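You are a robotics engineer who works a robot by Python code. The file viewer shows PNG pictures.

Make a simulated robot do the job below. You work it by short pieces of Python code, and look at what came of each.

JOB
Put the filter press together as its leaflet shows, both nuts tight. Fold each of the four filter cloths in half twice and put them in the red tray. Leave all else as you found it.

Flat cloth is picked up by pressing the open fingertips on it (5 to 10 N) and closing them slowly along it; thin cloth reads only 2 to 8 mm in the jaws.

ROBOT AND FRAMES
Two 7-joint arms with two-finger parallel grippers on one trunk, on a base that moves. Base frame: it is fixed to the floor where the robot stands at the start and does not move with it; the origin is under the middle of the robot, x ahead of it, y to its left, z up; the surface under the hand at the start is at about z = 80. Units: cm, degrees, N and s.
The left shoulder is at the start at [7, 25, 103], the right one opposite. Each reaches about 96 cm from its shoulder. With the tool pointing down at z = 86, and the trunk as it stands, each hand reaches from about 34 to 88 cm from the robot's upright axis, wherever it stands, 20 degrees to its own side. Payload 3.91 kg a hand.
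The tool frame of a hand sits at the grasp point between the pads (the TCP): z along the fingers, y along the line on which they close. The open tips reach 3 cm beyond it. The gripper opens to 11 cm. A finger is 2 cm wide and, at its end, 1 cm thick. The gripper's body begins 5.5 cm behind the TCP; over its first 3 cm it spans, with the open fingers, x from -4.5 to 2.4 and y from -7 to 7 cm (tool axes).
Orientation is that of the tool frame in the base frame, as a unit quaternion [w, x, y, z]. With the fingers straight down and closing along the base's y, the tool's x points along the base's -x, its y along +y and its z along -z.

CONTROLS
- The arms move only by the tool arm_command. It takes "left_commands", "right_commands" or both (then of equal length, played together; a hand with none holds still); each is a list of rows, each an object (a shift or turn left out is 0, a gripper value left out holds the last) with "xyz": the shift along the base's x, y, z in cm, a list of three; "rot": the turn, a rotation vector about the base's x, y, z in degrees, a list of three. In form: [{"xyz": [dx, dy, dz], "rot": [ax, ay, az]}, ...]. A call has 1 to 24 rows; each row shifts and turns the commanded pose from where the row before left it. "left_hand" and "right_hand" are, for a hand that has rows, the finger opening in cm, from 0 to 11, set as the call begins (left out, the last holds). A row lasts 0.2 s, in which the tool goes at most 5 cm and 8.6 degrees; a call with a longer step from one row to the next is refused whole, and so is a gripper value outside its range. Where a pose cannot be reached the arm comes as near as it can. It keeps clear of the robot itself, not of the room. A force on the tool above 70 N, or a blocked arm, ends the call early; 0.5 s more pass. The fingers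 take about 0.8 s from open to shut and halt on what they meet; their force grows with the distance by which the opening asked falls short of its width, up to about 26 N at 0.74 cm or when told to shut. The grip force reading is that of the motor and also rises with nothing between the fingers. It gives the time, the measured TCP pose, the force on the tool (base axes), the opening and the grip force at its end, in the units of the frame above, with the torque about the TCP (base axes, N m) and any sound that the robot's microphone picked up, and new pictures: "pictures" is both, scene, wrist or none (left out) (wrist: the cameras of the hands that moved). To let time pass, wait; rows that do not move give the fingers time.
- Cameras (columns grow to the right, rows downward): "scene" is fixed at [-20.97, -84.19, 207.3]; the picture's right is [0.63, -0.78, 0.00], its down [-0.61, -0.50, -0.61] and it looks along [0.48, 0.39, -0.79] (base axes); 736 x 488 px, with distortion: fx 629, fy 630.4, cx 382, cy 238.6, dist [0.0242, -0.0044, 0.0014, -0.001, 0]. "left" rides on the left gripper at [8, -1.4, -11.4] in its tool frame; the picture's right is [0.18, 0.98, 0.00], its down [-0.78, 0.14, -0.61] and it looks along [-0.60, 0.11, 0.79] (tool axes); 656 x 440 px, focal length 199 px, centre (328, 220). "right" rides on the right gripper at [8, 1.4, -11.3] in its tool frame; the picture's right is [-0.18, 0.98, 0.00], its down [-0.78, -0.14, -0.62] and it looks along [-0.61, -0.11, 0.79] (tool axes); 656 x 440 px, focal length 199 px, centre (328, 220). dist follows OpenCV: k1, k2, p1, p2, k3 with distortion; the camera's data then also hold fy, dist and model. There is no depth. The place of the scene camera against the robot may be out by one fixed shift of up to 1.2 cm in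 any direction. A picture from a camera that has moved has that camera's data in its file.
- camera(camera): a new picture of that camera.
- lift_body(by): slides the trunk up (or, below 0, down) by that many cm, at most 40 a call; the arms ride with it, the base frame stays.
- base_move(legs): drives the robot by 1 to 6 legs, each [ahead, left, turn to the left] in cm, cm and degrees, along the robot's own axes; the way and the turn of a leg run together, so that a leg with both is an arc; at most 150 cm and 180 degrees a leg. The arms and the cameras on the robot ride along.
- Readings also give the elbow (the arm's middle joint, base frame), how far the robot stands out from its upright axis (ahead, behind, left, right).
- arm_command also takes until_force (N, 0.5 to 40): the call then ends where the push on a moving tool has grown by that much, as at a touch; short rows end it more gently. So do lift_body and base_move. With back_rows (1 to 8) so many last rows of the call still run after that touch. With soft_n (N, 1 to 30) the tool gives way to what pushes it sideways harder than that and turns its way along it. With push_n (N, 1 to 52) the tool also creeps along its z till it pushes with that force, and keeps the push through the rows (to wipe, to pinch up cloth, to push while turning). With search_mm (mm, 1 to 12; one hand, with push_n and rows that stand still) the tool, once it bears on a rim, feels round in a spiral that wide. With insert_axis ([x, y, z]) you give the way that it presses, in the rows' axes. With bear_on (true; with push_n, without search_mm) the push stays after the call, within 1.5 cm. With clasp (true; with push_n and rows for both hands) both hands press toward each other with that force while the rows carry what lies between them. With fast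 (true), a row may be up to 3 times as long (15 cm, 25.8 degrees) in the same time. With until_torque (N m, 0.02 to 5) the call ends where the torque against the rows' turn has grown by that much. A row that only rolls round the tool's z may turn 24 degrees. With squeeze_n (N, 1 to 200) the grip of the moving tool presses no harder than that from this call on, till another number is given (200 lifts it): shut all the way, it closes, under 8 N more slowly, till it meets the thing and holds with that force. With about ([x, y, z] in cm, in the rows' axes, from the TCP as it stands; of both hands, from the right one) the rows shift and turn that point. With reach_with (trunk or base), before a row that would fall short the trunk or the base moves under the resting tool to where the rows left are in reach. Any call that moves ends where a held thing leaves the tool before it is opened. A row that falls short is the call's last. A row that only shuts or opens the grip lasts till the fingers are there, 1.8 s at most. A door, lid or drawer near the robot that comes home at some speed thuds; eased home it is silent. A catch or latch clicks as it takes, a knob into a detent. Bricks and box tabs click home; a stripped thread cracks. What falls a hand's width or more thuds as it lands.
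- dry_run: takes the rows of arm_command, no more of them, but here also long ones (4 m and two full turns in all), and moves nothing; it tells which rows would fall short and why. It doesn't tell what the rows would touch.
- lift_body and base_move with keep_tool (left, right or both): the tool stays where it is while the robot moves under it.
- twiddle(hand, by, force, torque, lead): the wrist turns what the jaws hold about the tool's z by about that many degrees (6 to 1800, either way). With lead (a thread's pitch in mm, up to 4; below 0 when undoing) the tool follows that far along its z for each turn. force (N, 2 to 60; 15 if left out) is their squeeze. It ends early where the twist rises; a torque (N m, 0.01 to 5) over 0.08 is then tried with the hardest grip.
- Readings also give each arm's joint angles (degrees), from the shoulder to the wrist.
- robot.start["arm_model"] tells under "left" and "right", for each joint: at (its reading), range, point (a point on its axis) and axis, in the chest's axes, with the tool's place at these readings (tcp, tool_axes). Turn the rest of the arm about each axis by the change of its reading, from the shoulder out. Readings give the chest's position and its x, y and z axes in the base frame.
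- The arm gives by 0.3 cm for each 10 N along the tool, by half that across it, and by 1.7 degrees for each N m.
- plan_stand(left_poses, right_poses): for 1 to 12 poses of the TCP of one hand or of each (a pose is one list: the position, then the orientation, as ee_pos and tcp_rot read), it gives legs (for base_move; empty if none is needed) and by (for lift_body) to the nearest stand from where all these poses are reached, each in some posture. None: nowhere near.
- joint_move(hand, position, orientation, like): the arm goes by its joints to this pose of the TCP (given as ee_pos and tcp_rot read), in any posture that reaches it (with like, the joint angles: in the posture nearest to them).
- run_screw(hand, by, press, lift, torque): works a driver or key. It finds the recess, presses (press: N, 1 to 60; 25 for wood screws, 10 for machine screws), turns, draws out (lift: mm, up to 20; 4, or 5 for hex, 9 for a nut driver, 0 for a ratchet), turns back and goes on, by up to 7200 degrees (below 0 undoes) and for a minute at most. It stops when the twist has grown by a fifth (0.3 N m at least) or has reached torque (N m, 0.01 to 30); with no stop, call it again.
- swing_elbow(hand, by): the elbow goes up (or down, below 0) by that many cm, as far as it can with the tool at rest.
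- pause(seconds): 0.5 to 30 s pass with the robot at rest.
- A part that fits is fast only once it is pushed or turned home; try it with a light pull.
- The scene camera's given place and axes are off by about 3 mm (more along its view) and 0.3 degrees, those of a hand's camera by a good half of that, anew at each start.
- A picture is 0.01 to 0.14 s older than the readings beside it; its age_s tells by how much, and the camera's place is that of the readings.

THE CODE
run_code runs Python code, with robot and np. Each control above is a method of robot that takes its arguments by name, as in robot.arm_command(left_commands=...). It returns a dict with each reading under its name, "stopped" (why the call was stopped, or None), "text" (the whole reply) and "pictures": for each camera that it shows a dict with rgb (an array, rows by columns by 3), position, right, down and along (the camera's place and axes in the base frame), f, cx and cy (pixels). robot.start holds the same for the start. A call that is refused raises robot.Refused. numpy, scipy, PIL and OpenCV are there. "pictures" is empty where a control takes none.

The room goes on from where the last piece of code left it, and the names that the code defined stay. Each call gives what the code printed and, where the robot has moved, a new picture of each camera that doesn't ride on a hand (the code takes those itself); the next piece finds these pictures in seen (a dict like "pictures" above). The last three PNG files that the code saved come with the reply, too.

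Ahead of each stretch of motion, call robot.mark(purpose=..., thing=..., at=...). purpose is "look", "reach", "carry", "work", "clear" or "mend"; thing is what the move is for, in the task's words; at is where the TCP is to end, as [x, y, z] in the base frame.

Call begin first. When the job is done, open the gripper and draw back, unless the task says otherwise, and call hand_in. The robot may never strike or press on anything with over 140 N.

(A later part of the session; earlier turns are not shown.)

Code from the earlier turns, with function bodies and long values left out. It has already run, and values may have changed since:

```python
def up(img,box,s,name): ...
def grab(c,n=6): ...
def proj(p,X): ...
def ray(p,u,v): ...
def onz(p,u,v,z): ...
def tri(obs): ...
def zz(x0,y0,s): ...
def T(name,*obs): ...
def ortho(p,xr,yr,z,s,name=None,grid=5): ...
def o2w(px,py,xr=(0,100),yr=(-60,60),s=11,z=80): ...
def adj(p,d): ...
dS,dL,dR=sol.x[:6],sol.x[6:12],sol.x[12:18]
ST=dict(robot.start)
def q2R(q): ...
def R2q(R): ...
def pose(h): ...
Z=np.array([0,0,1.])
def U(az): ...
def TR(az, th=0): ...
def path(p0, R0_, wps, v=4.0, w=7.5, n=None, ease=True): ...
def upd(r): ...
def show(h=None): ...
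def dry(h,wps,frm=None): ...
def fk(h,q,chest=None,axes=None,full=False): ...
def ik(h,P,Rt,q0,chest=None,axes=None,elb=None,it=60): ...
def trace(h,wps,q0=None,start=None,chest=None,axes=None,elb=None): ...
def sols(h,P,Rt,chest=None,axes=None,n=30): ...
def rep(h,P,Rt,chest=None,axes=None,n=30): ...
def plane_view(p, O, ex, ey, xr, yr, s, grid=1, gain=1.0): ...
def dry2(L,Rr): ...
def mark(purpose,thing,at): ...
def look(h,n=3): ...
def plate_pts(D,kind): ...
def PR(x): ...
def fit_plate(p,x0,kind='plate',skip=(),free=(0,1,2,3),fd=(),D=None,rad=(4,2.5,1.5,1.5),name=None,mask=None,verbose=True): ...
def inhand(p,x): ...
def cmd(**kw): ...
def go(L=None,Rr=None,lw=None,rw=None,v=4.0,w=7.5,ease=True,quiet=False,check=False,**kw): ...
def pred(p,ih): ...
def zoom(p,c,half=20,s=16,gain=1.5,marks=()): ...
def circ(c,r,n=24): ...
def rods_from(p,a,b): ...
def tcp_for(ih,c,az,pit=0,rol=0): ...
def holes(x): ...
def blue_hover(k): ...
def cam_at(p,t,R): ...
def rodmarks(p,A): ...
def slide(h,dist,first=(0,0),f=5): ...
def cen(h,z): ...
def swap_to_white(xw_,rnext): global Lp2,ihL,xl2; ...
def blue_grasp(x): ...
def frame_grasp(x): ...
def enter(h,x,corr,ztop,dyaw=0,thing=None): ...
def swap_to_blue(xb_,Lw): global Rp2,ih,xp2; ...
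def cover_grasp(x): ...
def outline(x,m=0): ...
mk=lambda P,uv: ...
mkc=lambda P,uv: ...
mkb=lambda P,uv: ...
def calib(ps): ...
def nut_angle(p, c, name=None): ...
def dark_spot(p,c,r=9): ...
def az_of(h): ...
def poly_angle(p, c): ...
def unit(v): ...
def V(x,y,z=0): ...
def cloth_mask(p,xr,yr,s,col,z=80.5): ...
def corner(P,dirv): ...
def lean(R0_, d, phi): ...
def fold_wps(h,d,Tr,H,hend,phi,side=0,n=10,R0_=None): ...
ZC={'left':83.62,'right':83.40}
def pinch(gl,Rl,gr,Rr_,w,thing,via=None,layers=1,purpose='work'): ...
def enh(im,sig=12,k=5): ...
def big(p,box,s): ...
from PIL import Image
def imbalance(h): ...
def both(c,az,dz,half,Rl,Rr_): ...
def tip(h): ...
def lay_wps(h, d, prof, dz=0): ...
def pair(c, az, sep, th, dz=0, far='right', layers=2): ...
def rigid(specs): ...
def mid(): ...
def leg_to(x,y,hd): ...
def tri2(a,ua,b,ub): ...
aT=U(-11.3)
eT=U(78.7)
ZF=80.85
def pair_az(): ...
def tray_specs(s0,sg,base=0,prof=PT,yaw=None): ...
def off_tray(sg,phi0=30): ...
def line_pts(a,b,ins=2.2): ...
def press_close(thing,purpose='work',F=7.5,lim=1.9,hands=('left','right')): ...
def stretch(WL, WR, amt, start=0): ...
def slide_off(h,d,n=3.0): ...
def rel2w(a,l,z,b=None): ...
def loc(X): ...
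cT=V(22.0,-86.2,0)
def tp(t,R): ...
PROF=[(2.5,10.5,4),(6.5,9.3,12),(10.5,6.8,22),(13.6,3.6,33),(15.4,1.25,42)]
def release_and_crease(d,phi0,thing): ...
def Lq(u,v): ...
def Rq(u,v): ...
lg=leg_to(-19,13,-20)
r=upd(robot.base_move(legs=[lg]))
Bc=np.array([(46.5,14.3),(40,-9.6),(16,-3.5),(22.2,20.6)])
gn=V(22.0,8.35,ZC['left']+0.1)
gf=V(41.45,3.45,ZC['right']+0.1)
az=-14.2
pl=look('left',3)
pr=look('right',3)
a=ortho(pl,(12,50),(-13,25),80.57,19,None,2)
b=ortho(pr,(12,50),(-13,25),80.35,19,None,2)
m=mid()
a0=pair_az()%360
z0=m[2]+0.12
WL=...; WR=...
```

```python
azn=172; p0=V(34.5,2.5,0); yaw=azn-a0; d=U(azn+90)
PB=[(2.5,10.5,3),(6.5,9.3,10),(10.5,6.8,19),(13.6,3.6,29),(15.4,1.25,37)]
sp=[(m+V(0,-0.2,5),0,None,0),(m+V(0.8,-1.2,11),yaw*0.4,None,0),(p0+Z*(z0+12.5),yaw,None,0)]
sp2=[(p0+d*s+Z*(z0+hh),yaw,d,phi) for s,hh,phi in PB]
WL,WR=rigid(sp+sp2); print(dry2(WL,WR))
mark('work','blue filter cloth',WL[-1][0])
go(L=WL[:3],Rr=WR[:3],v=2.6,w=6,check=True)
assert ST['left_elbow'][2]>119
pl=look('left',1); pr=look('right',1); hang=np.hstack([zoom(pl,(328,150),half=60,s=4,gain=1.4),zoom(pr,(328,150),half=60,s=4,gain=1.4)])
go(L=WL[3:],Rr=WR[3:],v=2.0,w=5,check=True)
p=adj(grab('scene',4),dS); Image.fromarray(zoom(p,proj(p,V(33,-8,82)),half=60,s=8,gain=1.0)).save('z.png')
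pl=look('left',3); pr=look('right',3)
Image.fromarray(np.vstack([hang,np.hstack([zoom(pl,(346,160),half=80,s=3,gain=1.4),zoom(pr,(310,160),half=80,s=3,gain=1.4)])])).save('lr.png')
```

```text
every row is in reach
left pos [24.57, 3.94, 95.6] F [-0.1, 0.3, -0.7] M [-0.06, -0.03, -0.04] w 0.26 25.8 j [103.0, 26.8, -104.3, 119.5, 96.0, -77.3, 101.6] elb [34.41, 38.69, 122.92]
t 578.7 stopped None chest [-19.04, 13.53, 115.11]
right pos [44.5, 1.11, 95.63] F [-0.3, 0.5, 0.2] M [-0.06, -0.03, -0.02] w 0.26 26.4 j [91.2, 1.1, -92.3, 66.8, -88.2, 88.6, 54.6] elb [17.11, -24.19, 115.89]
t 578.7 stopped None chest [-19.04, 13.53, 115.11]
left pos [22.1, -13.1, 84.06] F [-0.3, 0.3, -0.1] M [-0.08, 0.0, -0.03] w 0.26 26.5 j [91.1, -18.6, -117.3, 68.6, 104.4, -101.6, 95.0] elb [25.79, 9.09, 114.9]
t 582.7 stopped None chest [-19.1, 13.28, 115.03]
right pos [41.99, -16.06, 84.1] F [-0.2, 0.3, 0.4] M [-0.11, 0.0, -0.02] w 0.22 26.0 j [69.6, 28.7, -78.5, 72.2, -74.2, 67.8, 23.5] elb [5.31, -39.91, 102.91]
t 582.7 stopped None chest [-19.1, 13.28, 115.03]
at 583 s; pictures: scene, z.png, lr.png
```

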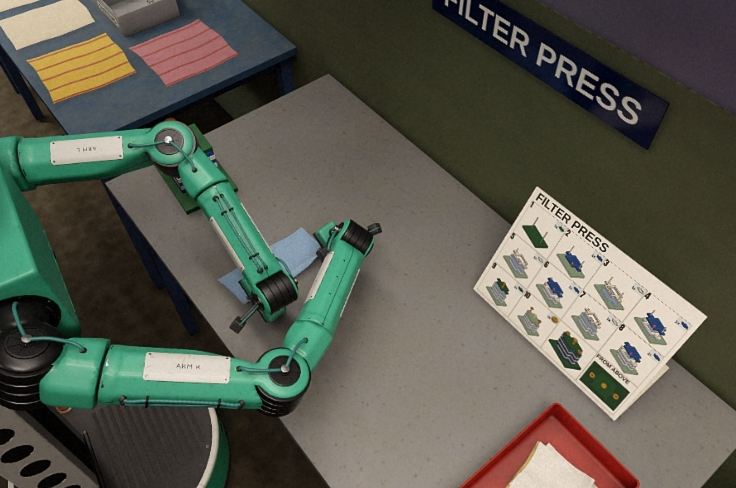

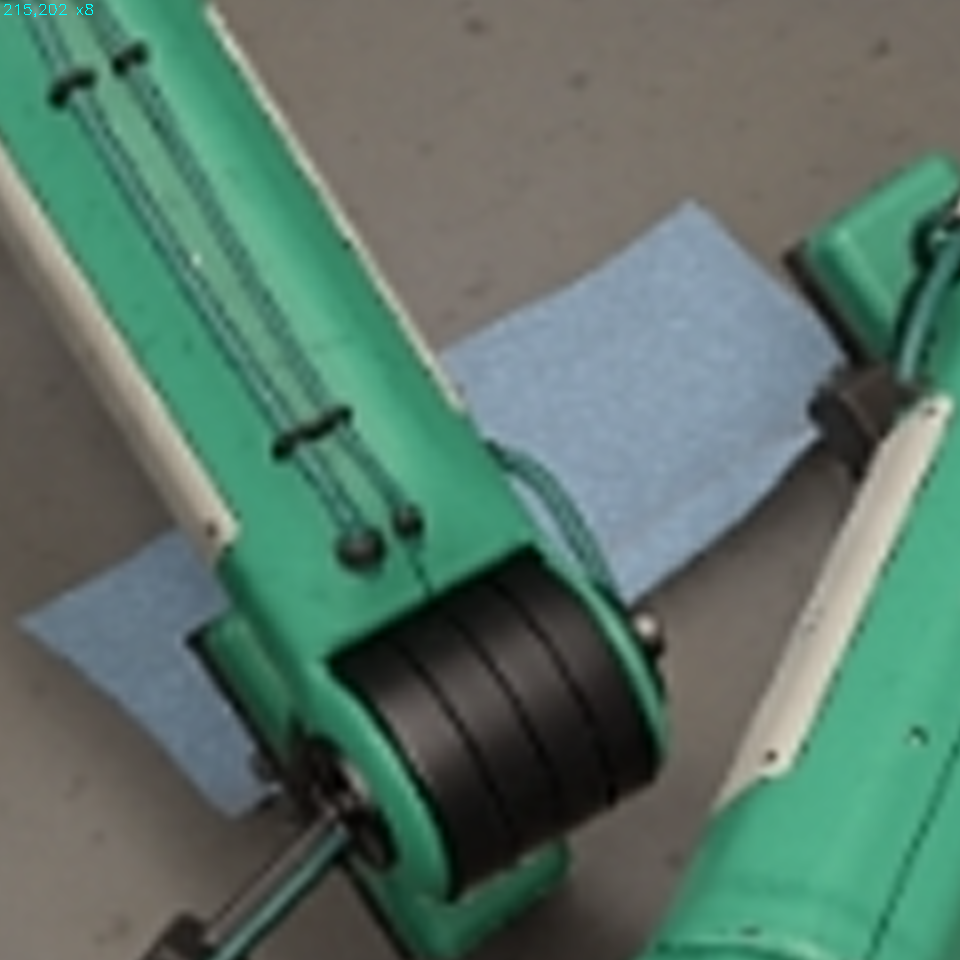

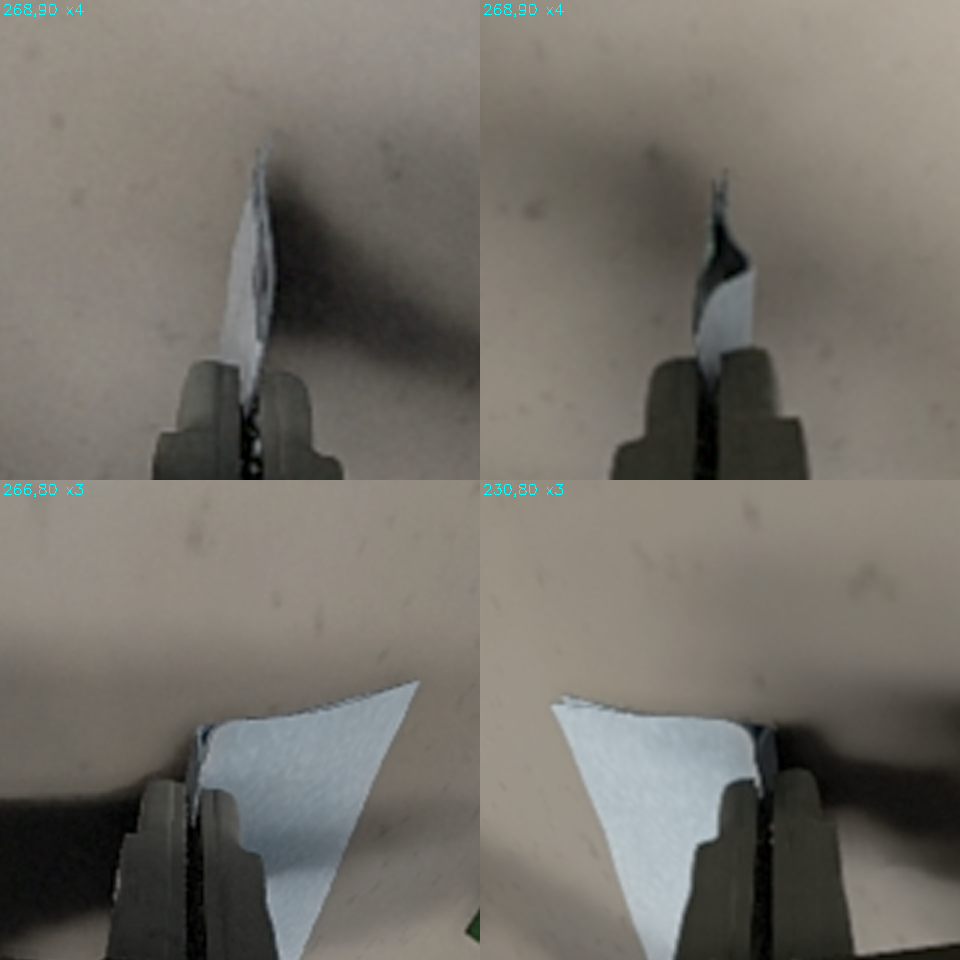

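```python
m1=release_and_crease(d,37,'blue filter cloth')
c2=m1-4.3*d; c2[2]=0; print(c2)
H=pair(c2,azn+90,11,11,5); e2=U(azn)
WL=[(pose('left')[0]+3*Z,None),(c2-3.5*d+8*e2+89.5*Z,TR(azn-50,-5)),H['left']]
WR=[(pose('right')[0]+3*Z,None),(c2+6*d-7.5*e2+89.5*Z,TR(azn-230,-5)),H['right']]
print(dry2(WL,WR))
mark('reach','blue filter cloth',H['left'][0])
go(L=WL,Rr=WR,v=4,w=8,check=True)
p=adj(grab('scene',4),dS)
pl=look('left',3); pr=look('right',3)
a=ortho(pl,(16,50),(-22,6),80.6,22,None,2); b=ortho(pr,(16,50),(-22,6),80.45,22,None,2)
Image.fromarray((255*(np.hstack([a,b])/255.)**0.8).astype(np.uint8)).save('o.png')
```

```text
left pos [22.26, -12.09, 83.49] F [0.3, 1.5, 7.8] M [0.01, 0.03, -0.02] w 0.0 0.8 j [91.4, 1.6, -110.1, 94.4, 89.4, -69.8, 103.9] elb [32.8, 21.2, 115.42]
right pos [42.11, -14.96, 83.44] F [-1.3, -0.2, 8.0] M [-0.06, -0.04, 0.01] w 0.0 0.2 j [81.4, 18.7, -95.1, 73.7, -95.9, 79.8, 44.7] elb [11.3, -35.12, 109.2]
t 588.0 stopped None chest [-19.2, 13.43, 115.07]
[32.922 -8.509  0.   ]
every row is in reach
left pos [33.77, -2.42, 88.46] F [-0.2, 0.3, -0.4] M [-0.07, 0.0, 0.0] w 0.0 1.2 j [94.6, 24.6, -107.3, 101.7, 91.2, -63.1, -2.5] elb [35.2, 36.91, 117.52]
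t 591.3 stopped None chest [-19.07, 13.41, 115.14]
right pos [32.0, -14.52, 88.29] F [-0.2, 0.4, 0.3] M [-0.06, -0.01, 0.0] w 0.0 0.0 j [80.1, 34.3, -88.6, 98.9, -92.0, 78.3, 142.6] elb [4.0, -43.01, 109.39]
t 591.3 stopped None chest [-19.07, 13.41, 115.14]
at 591 s; pictures: scene, o.png
```

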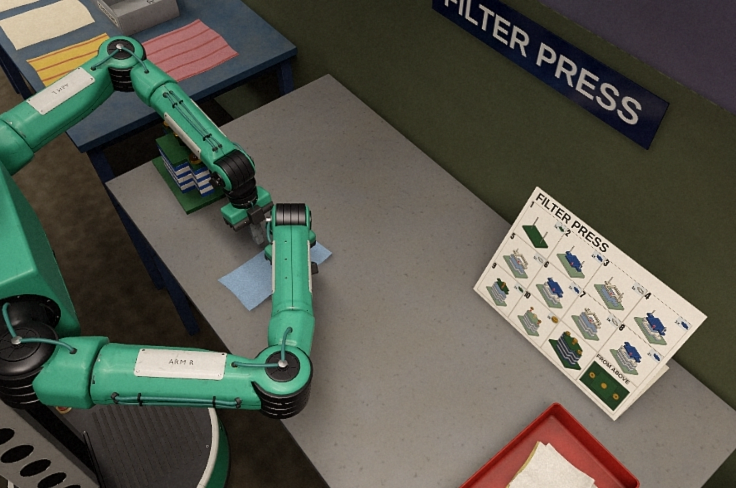

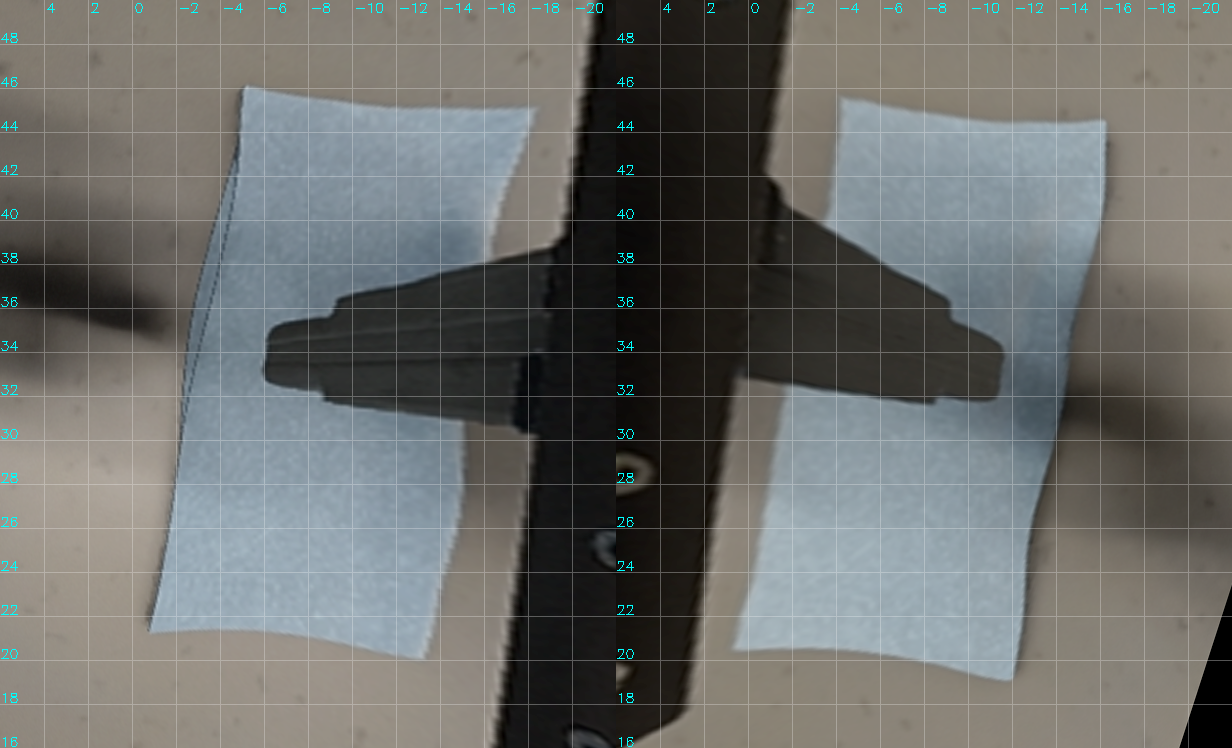

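```python
c2=V(32.55,-8.4,0)
G=pair(c2,261,7.5,10,0.15); H=pair(c2,261,8,10,2)
mark('reach','blue filter cloth',G['left'][0])
go(L=[H['left'],G['left']],Rr=[H['right'],G['right']],lw=4.5,rw=4.5,v=2.5,check=True,quiet=True)
press_close('blue filter cloth',F=8.5)
pl=look('left',3); pr=look('right',3)
a=ortho(pl,(16,50),(-22,6),80.6,22,None,2); b=ortho(pr,(16,50),(-22,6),80.45,22,None,2)
Image.fromarray((255*(np.hstack([a,b])/255.)**0.8).astype(np.uint8)).save('o.png')
Image.fromarray(np.vstack([zoom(pl,(328,190),half=150,s=3,gain=1.4)[200:680],zoom(pr,(328,190),half=150,s=3,gain=1.4)[200:680]])).save('lr.png')
```

```text
imb {'left': [0.88, 10.86], 'right': [1.29, 8.77]}
left pos [33.28, -4.39, 83.67] F [1.0, -1.2, 9.2] M [-0.07, -0.03, -0.01] w 0.38 26.1 j [89.9, 20.6, -108.8, 97.2, 88.0, -61.0, -3.2] elb [35.29, 34.1, 114.51]
right pos [31.92, -12.46, 83.53] F [0.0, 1.2, 8.7] M [-0.1, 0.02, 0.02] w 0.22 25.9 j [77.3, 31.4, -92.0, 97.8, -96.9, 74.4, 146.1] elb [5.09, -41.6, 107.37]
t 596.7 stopped None chest [-19.2, 13.44, 115.11]
at 597 s; pictures: scene, o.png, lr.png
```

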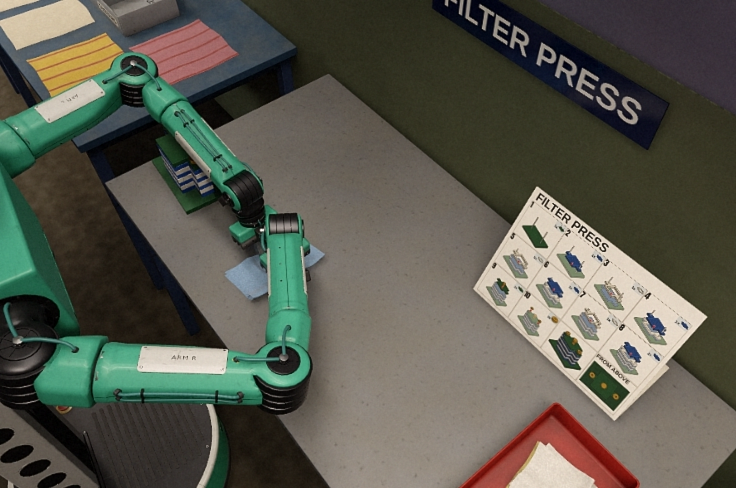

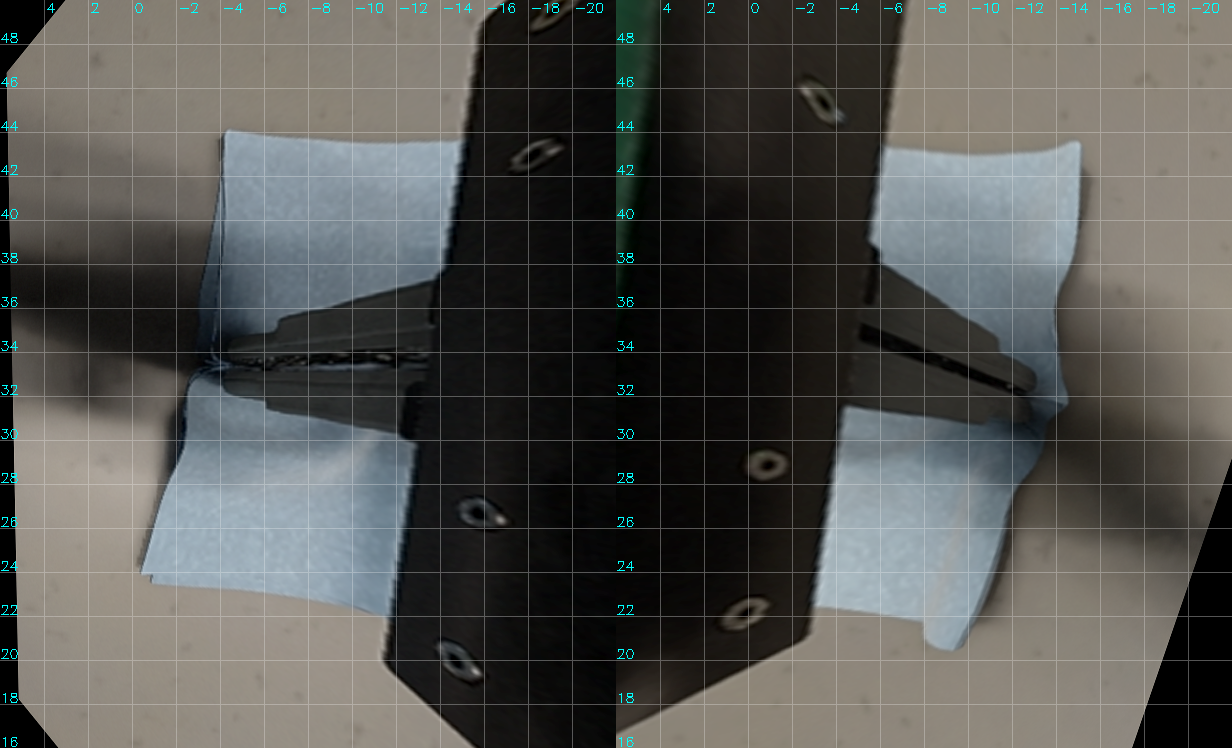

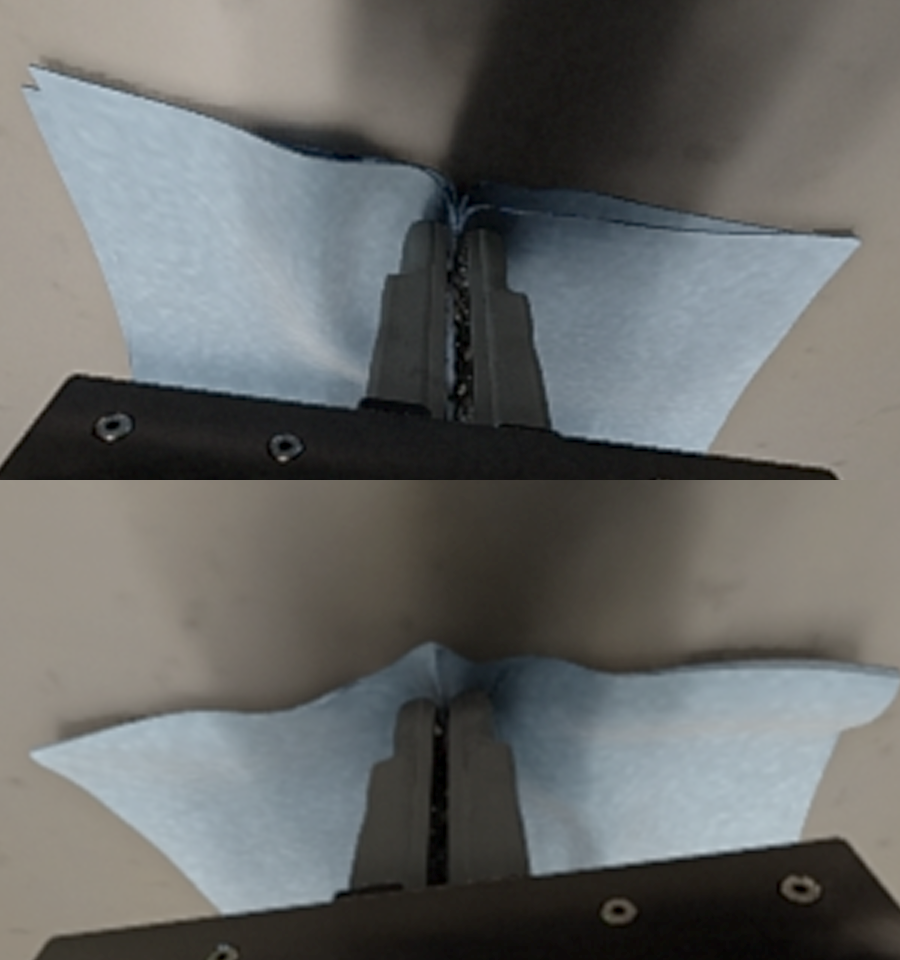

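```python
m=mid(); a0=pair_az()%360; hd=ST['robot x, y, heading'][2]; yaw=(hd+78.7+25.3)-a0; pc=rel2w(46,-11,99.5); print(m,a0,yaw,pc)
WL,WR=rigid([(m+5*Z,0,None,0),(m+V(-0.5,-0.2,13),0,None,0)])
mark('carry','blue filter cloth',WL[-1][0])
go(L=WL,Rr=WR,v=2.6,w=7,check=True)
p=adj(grab('scene',4),dS); Image.fromarray(zoom(p,proj(p,mid()-6*Z),half=50,s=8,gain=1.0)).save('z.png')
pl=look('left',3); pr=look('right',3)
Image.fromarray(np.hstack([zoom(pl,(328,150),half=90,s=4,gain=1.5),zoom(pr,(328,150),half=90,s=4,gain=1.5)])).save('lr.png')
```

```text
[32.605 -8.436 80.598] 80.52873792083098 4.171262079169026 [ 20.559 -11.795  99.5  ]
left pos [32.71, -4.57, 96.24] F [0.1, -1.2, -0.7] M [-0.08, 0.02, -0.01] w 0.38 25.8 j [100.0, 22.3, -102.2, 101.0, 98.4, -69.9, -3.2] elb [34.79, 35.5, 121.28]
t 598.6 stopped None chest [-19.1, 13.37, 115.09]
right pos [31.45, -12.76, 96.19] F [-0.5, 1.9, 0.0] M [-0.06, -0.02, 0.0] w 0.22 25.5 j [86.6, 33.1, -85.5, 102.0, -87.5, 84.6, 148.5] elb [5.01, -42.6, 113.19]
t 598.6 stopped None chest [-19.1, 13.37, 115.09]
at 600 s; pictures: scene, z.png, lr.png
```

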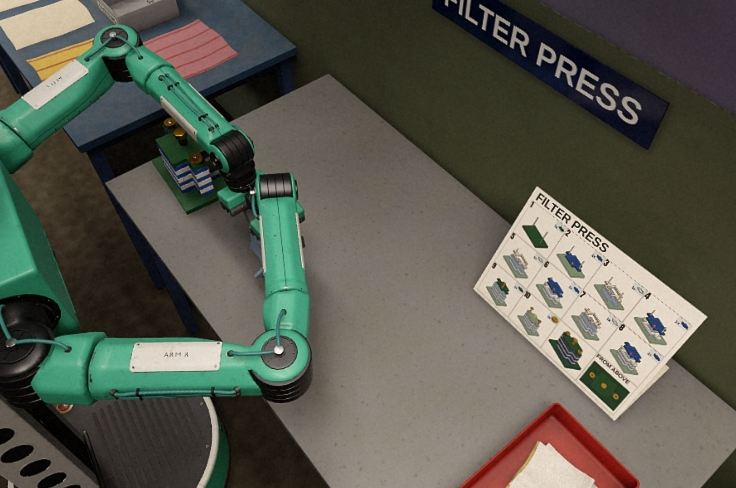

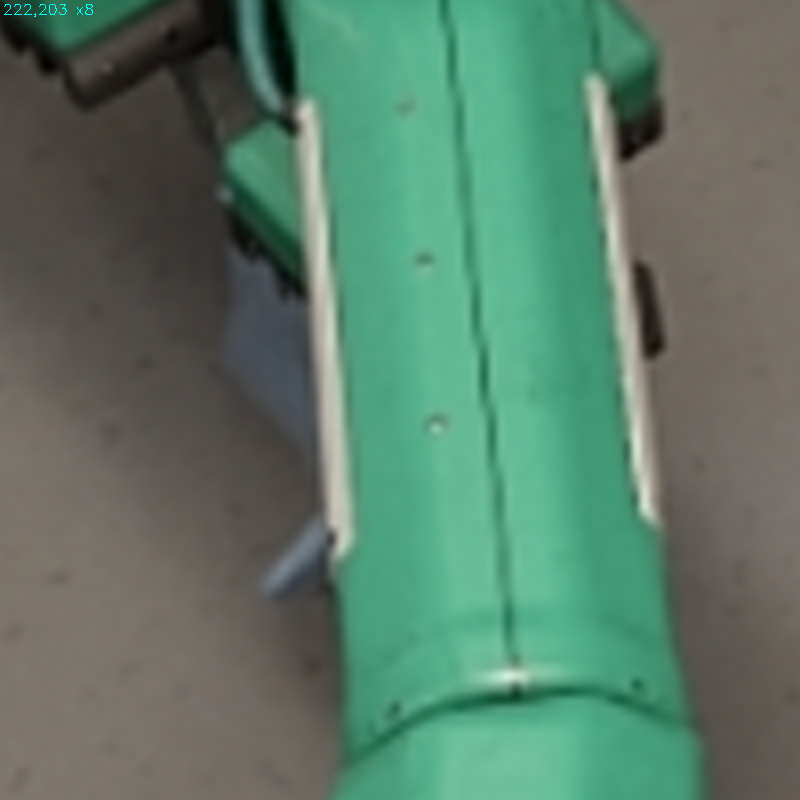

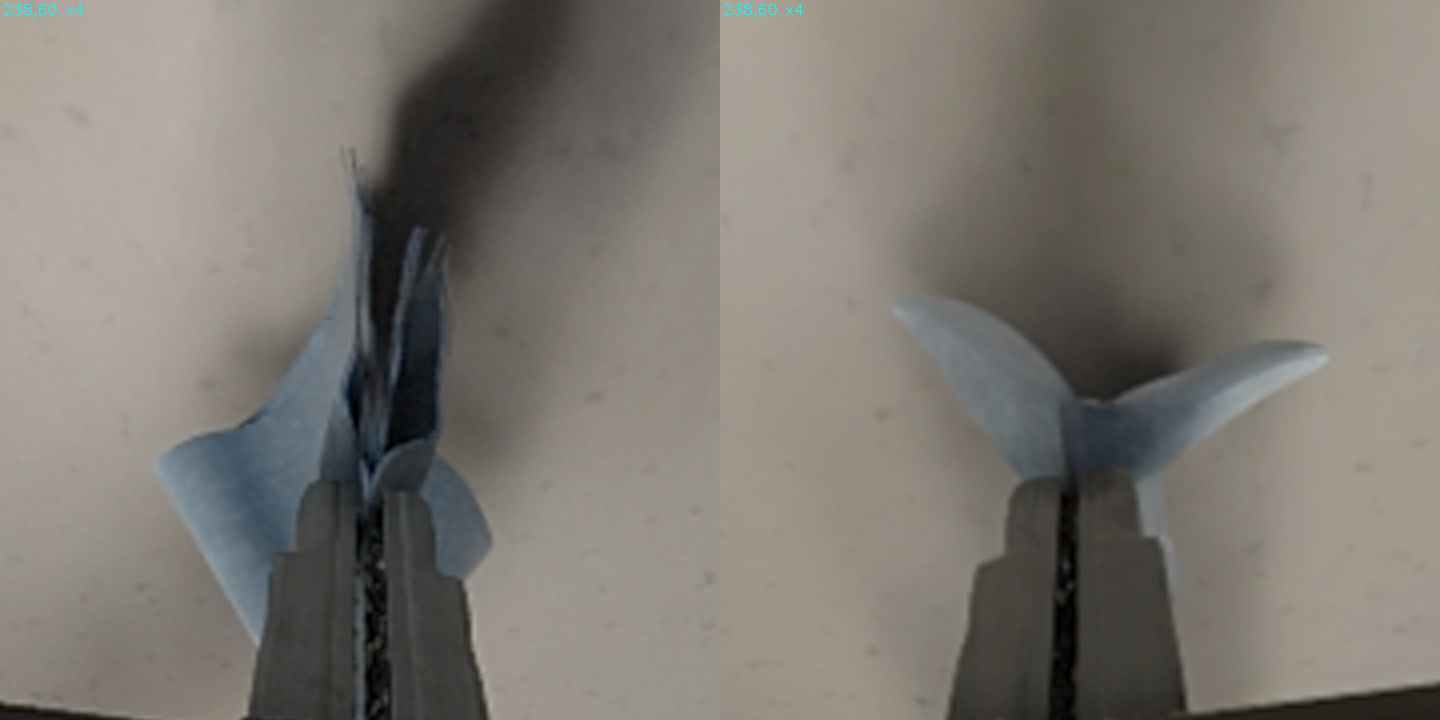

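```python
m=mid(); e3=U(pair_az()); f3=U(pair_az()-90)
def Lq(u,v): return (pl,238+u/4,60+v/4)
def Rq(u,v): return (pr,238+(u-720)/4,60+v/4)
for n,obs in [('R near',[Lq(155,463),Rq(1328,352),(p,222+265/8,203+592/8)]),('R far',[Lq(493,545),Rq(892,303)]),('L near',[Lq(345,148),(p,222+222/8,203+365/8)])]:
    X,res=tri(obs); print(n,loc(X),res)
yaw=(hd+78.7+25.3)-pair_az(); pc=rel2w(44,-11,99.3)
WL,WR=rigid([(np.r_[(0.6*m+0.4*pc)[:2],98],yaw/2,None,0),(pc,yaw,None,0)])
mark('carry','blue filter cloth',V(4,-78,102))
go(L=WL,Rr=WR,v=3.2,w=7,check=True,quiet=True)
lg=leg_to(-32,-53.5,-25.3); print(lg)
r=upd(robot.base_move(legs=[lg])); print(r['stopped'],ST['robot x, y, heading']); show(); print(mid(),pair_az())
pl=look('left',3); pr=look('right',3)
Image.fromarray(np.vstack([pl['rgb'][:260],pr['rgb'][:260]])).resize((1312,1040),Image.LANCZOS).save('lr.png')
a=ortho(pl,(-10,44),(-104,-68),86.3,16,None,2); b=ortho(pr,(-10,44),(-104,-68),86.2,16,None,2)
Image.fromarray((255*(np.hstack([a,b])/255.)**0.7).astype(np.uint8)).save('o.png')
```

```text
R near [-6.4 -1.9 -7.7] [array([-4.1, -0.3]), array([-4.2, -0.3]), array([ 0.1, -0.4])]
R far [ 5.5 -4.5 -9.7] [array([-3.2, -1.1]), array([-4.1,  1.5])]
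L near [ -1.6   7.3 -10. ] [array([-2.4, -1.5]), array([ 1.1, -0.4])]
[13.657307033039995, -67.15045943451392, -6.100000000000001]
None [-32.67, -54.08, -26.4]
left pos [3.04, -79.28, 102.34] F [0.0, -0.3, -0.6] M [-0.09, 0.03, 0.0] w 0.38 25.9 j [107.7, 14.2, -97.5, 113.3, 101.2, -71.4, 20.7] elb [21.82, -44.01, 126.79]
right pos [1.22, -87.34, 102.21] F [-0.2, 0.8, 0.3] M [-0.02, 0.01, 0.03] w 0.22 25.7 j [91.6, 47.9, -81.5, 124.4, -79.4, 88.4, 154.2] elb [-24.6, -117.41, 116.18]
t 605.9 stopped None chest [-32.37, -54.26, 115.06]
[  2.127 -83.301  99.27 ] 77.41399072084255
at 606 s; pictures: scene, lr.png, o.png
```

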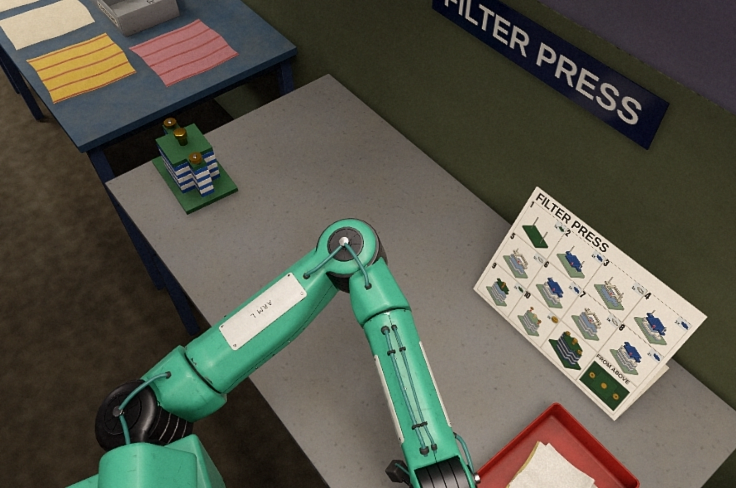

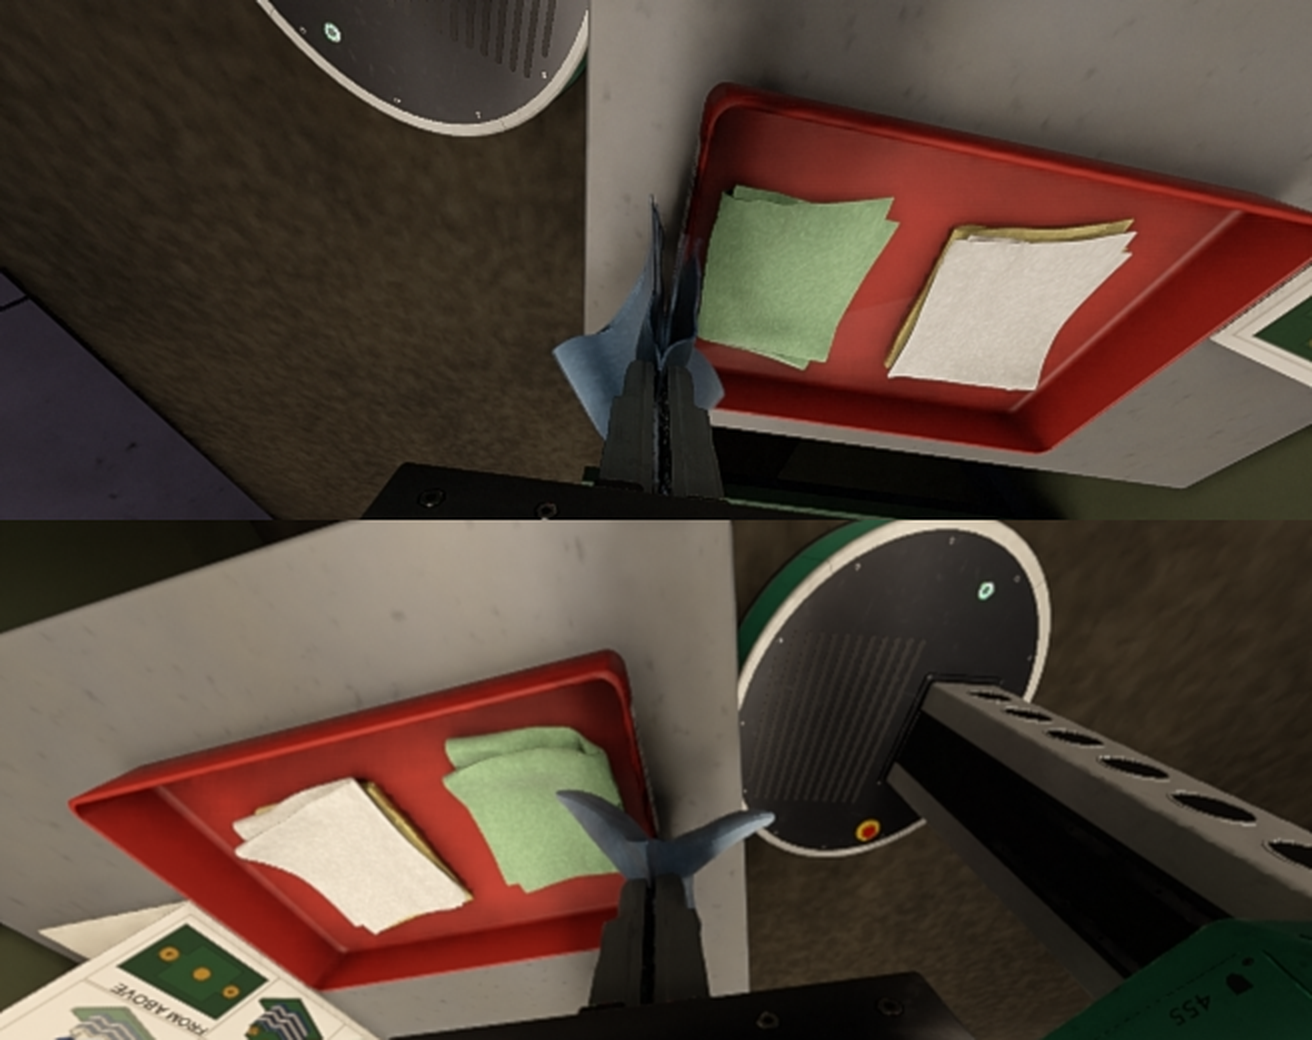

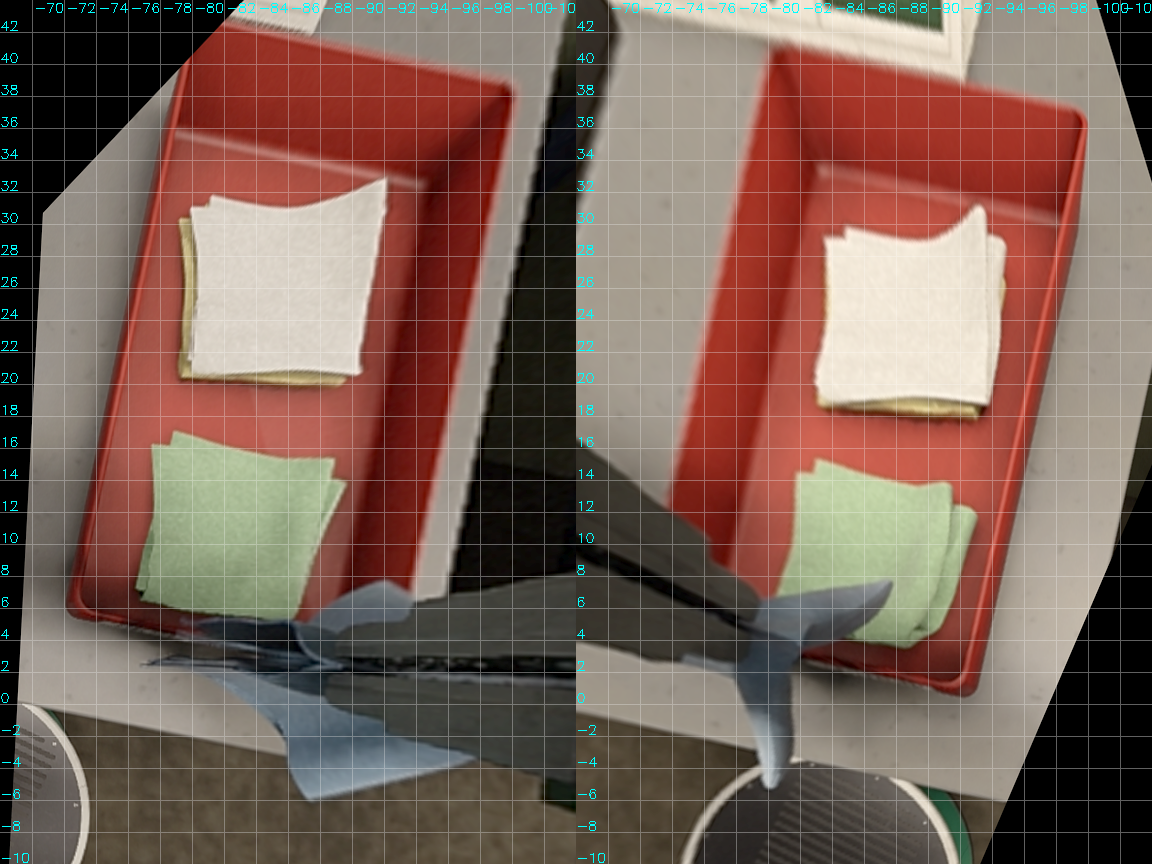

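```python
yaw=77.5-pair_az(); d=aT; p0=cT-0.9*eT
prof=[(-24.8,17.3,0),(-25.2,14.3,0),(-21,12.8,2),(-14.2,11.5,9),(-9.2,8.8,19),(-6.3,5.8,28),(-4.8,3.0,35)]
WL,WR=rigid([(p0+aT*s+Z*(ZF+hh),yaw,d,ph) for s,hh,ph in prof]); print(dry2(WL,WR))
mark('carry','blue filter cloth',WL[-1][0])
go(L=WL[:4],Rr=WR[:4],v=2.4,w=5,check=True,quiet=True)
pl=look('left',2); pr=look('right',2)
Image.fromarray(np.hstack([zoom(pl,(306,160),half=100,s=4,gain=1.5),zoom(pr,(350,160),half=100,s=4,gain=1.5)])).save('lr.png'); show()
```

```text
every row is in reach
left pos [9.3, -80.24, 95.41] F [0.0, -0.3, -0.6] M [-0.09, 0.0, 0.03] w 0.38 25.9 j [98.2, 17.3, -101.0, 103.0, 103.8, -68.7, 6.1] elb [23.51, -42.49, 120.3]
right pos [7.41, -88.27, 95.29] F [-0.5, 1.3, 0.6] M [-0.09, -0.08, 0.02] w 0.22 25.8 j [86.1, 40.0, -86.8, 108.7, -80.0, 88.6, 146.3] elb [-19.6, -115.19, 113.09]
t 608.7 stopped None chest [-32.31, -54.19, 115.1]
at 609 s; pictures: scene, lr.png
```

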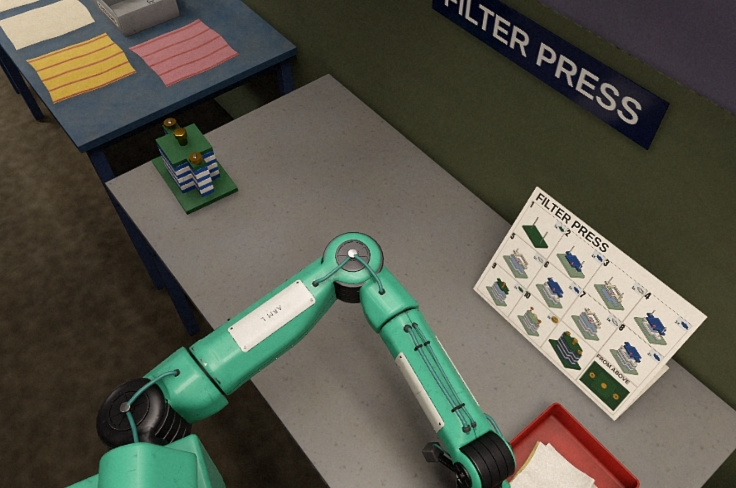

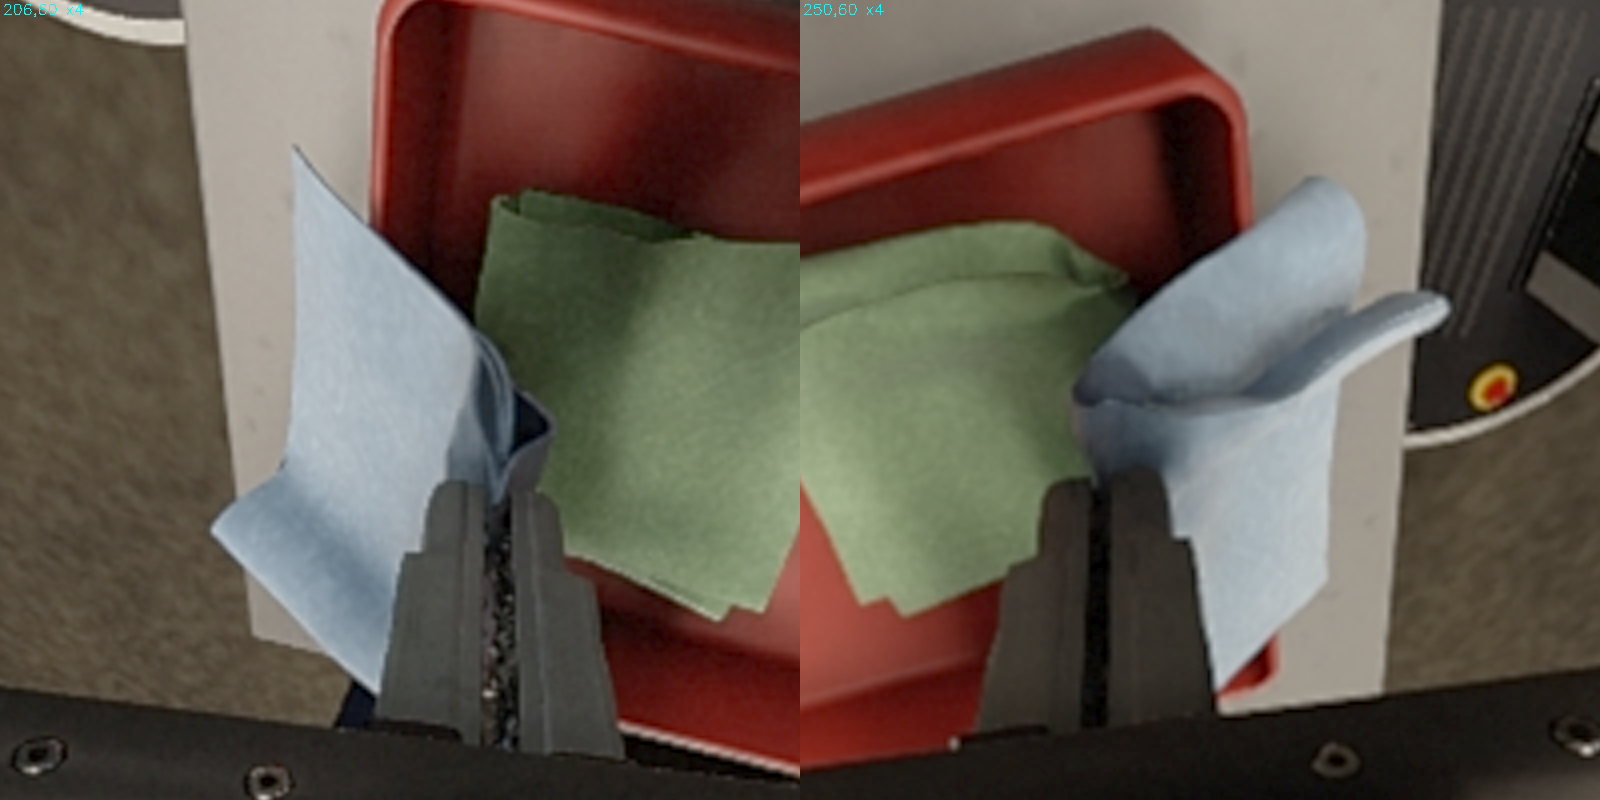

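```python
go(L=WL[4:],Rr=WR[4:],v=1.8,w=5,check=True)
pl=look('left',3); pr=look('right',3)
Image.fromarray(np.hstack([zoom(pl,(286,170),half=80,s=5,gain=1.5),zoom(pr,(370,170),half=80,s=5,gain=1.5)])).save('lr.png')
a=ortho(pl,(0,28),(-97,-71),82.8,24,None,2); b=ortho(pr,(0,28),(-97,-71),82.7,24,None,2)
Image.fromarray((255*(np.hstack([a,b])/255.)**0.8).astype(np.uint8)).save('o.png')
```

```text
left pos [19.8, -82.52, 86.2] F [-0.2, -2.0, -0.3] M [-0.13, 0.02, 0.07] w 0.32 25.6 j [81.7, 12.3, -96.8, 65.5, 122.7, -83.8, -25.3] elb [22.6, -45.89, 109.09]
t 611.2 stopped None chest [-32.2, -54.2, 114.99]
right pos [17.91, -90.51, 86.32] F [-0.2, 2.4, 0.1] M [0.02, -0.08, 0.0] w 0.22 26.2 j [79.7, 18.0, -91.8, 62.6, -70.3, 105.2, 126.7] elb [-7.9, -105.62, 108.09]
t 611.2 stopped None chest [-32.2, -54.2, 114.99]
at 611 s; pictures: scene, lr.png, o.png
```

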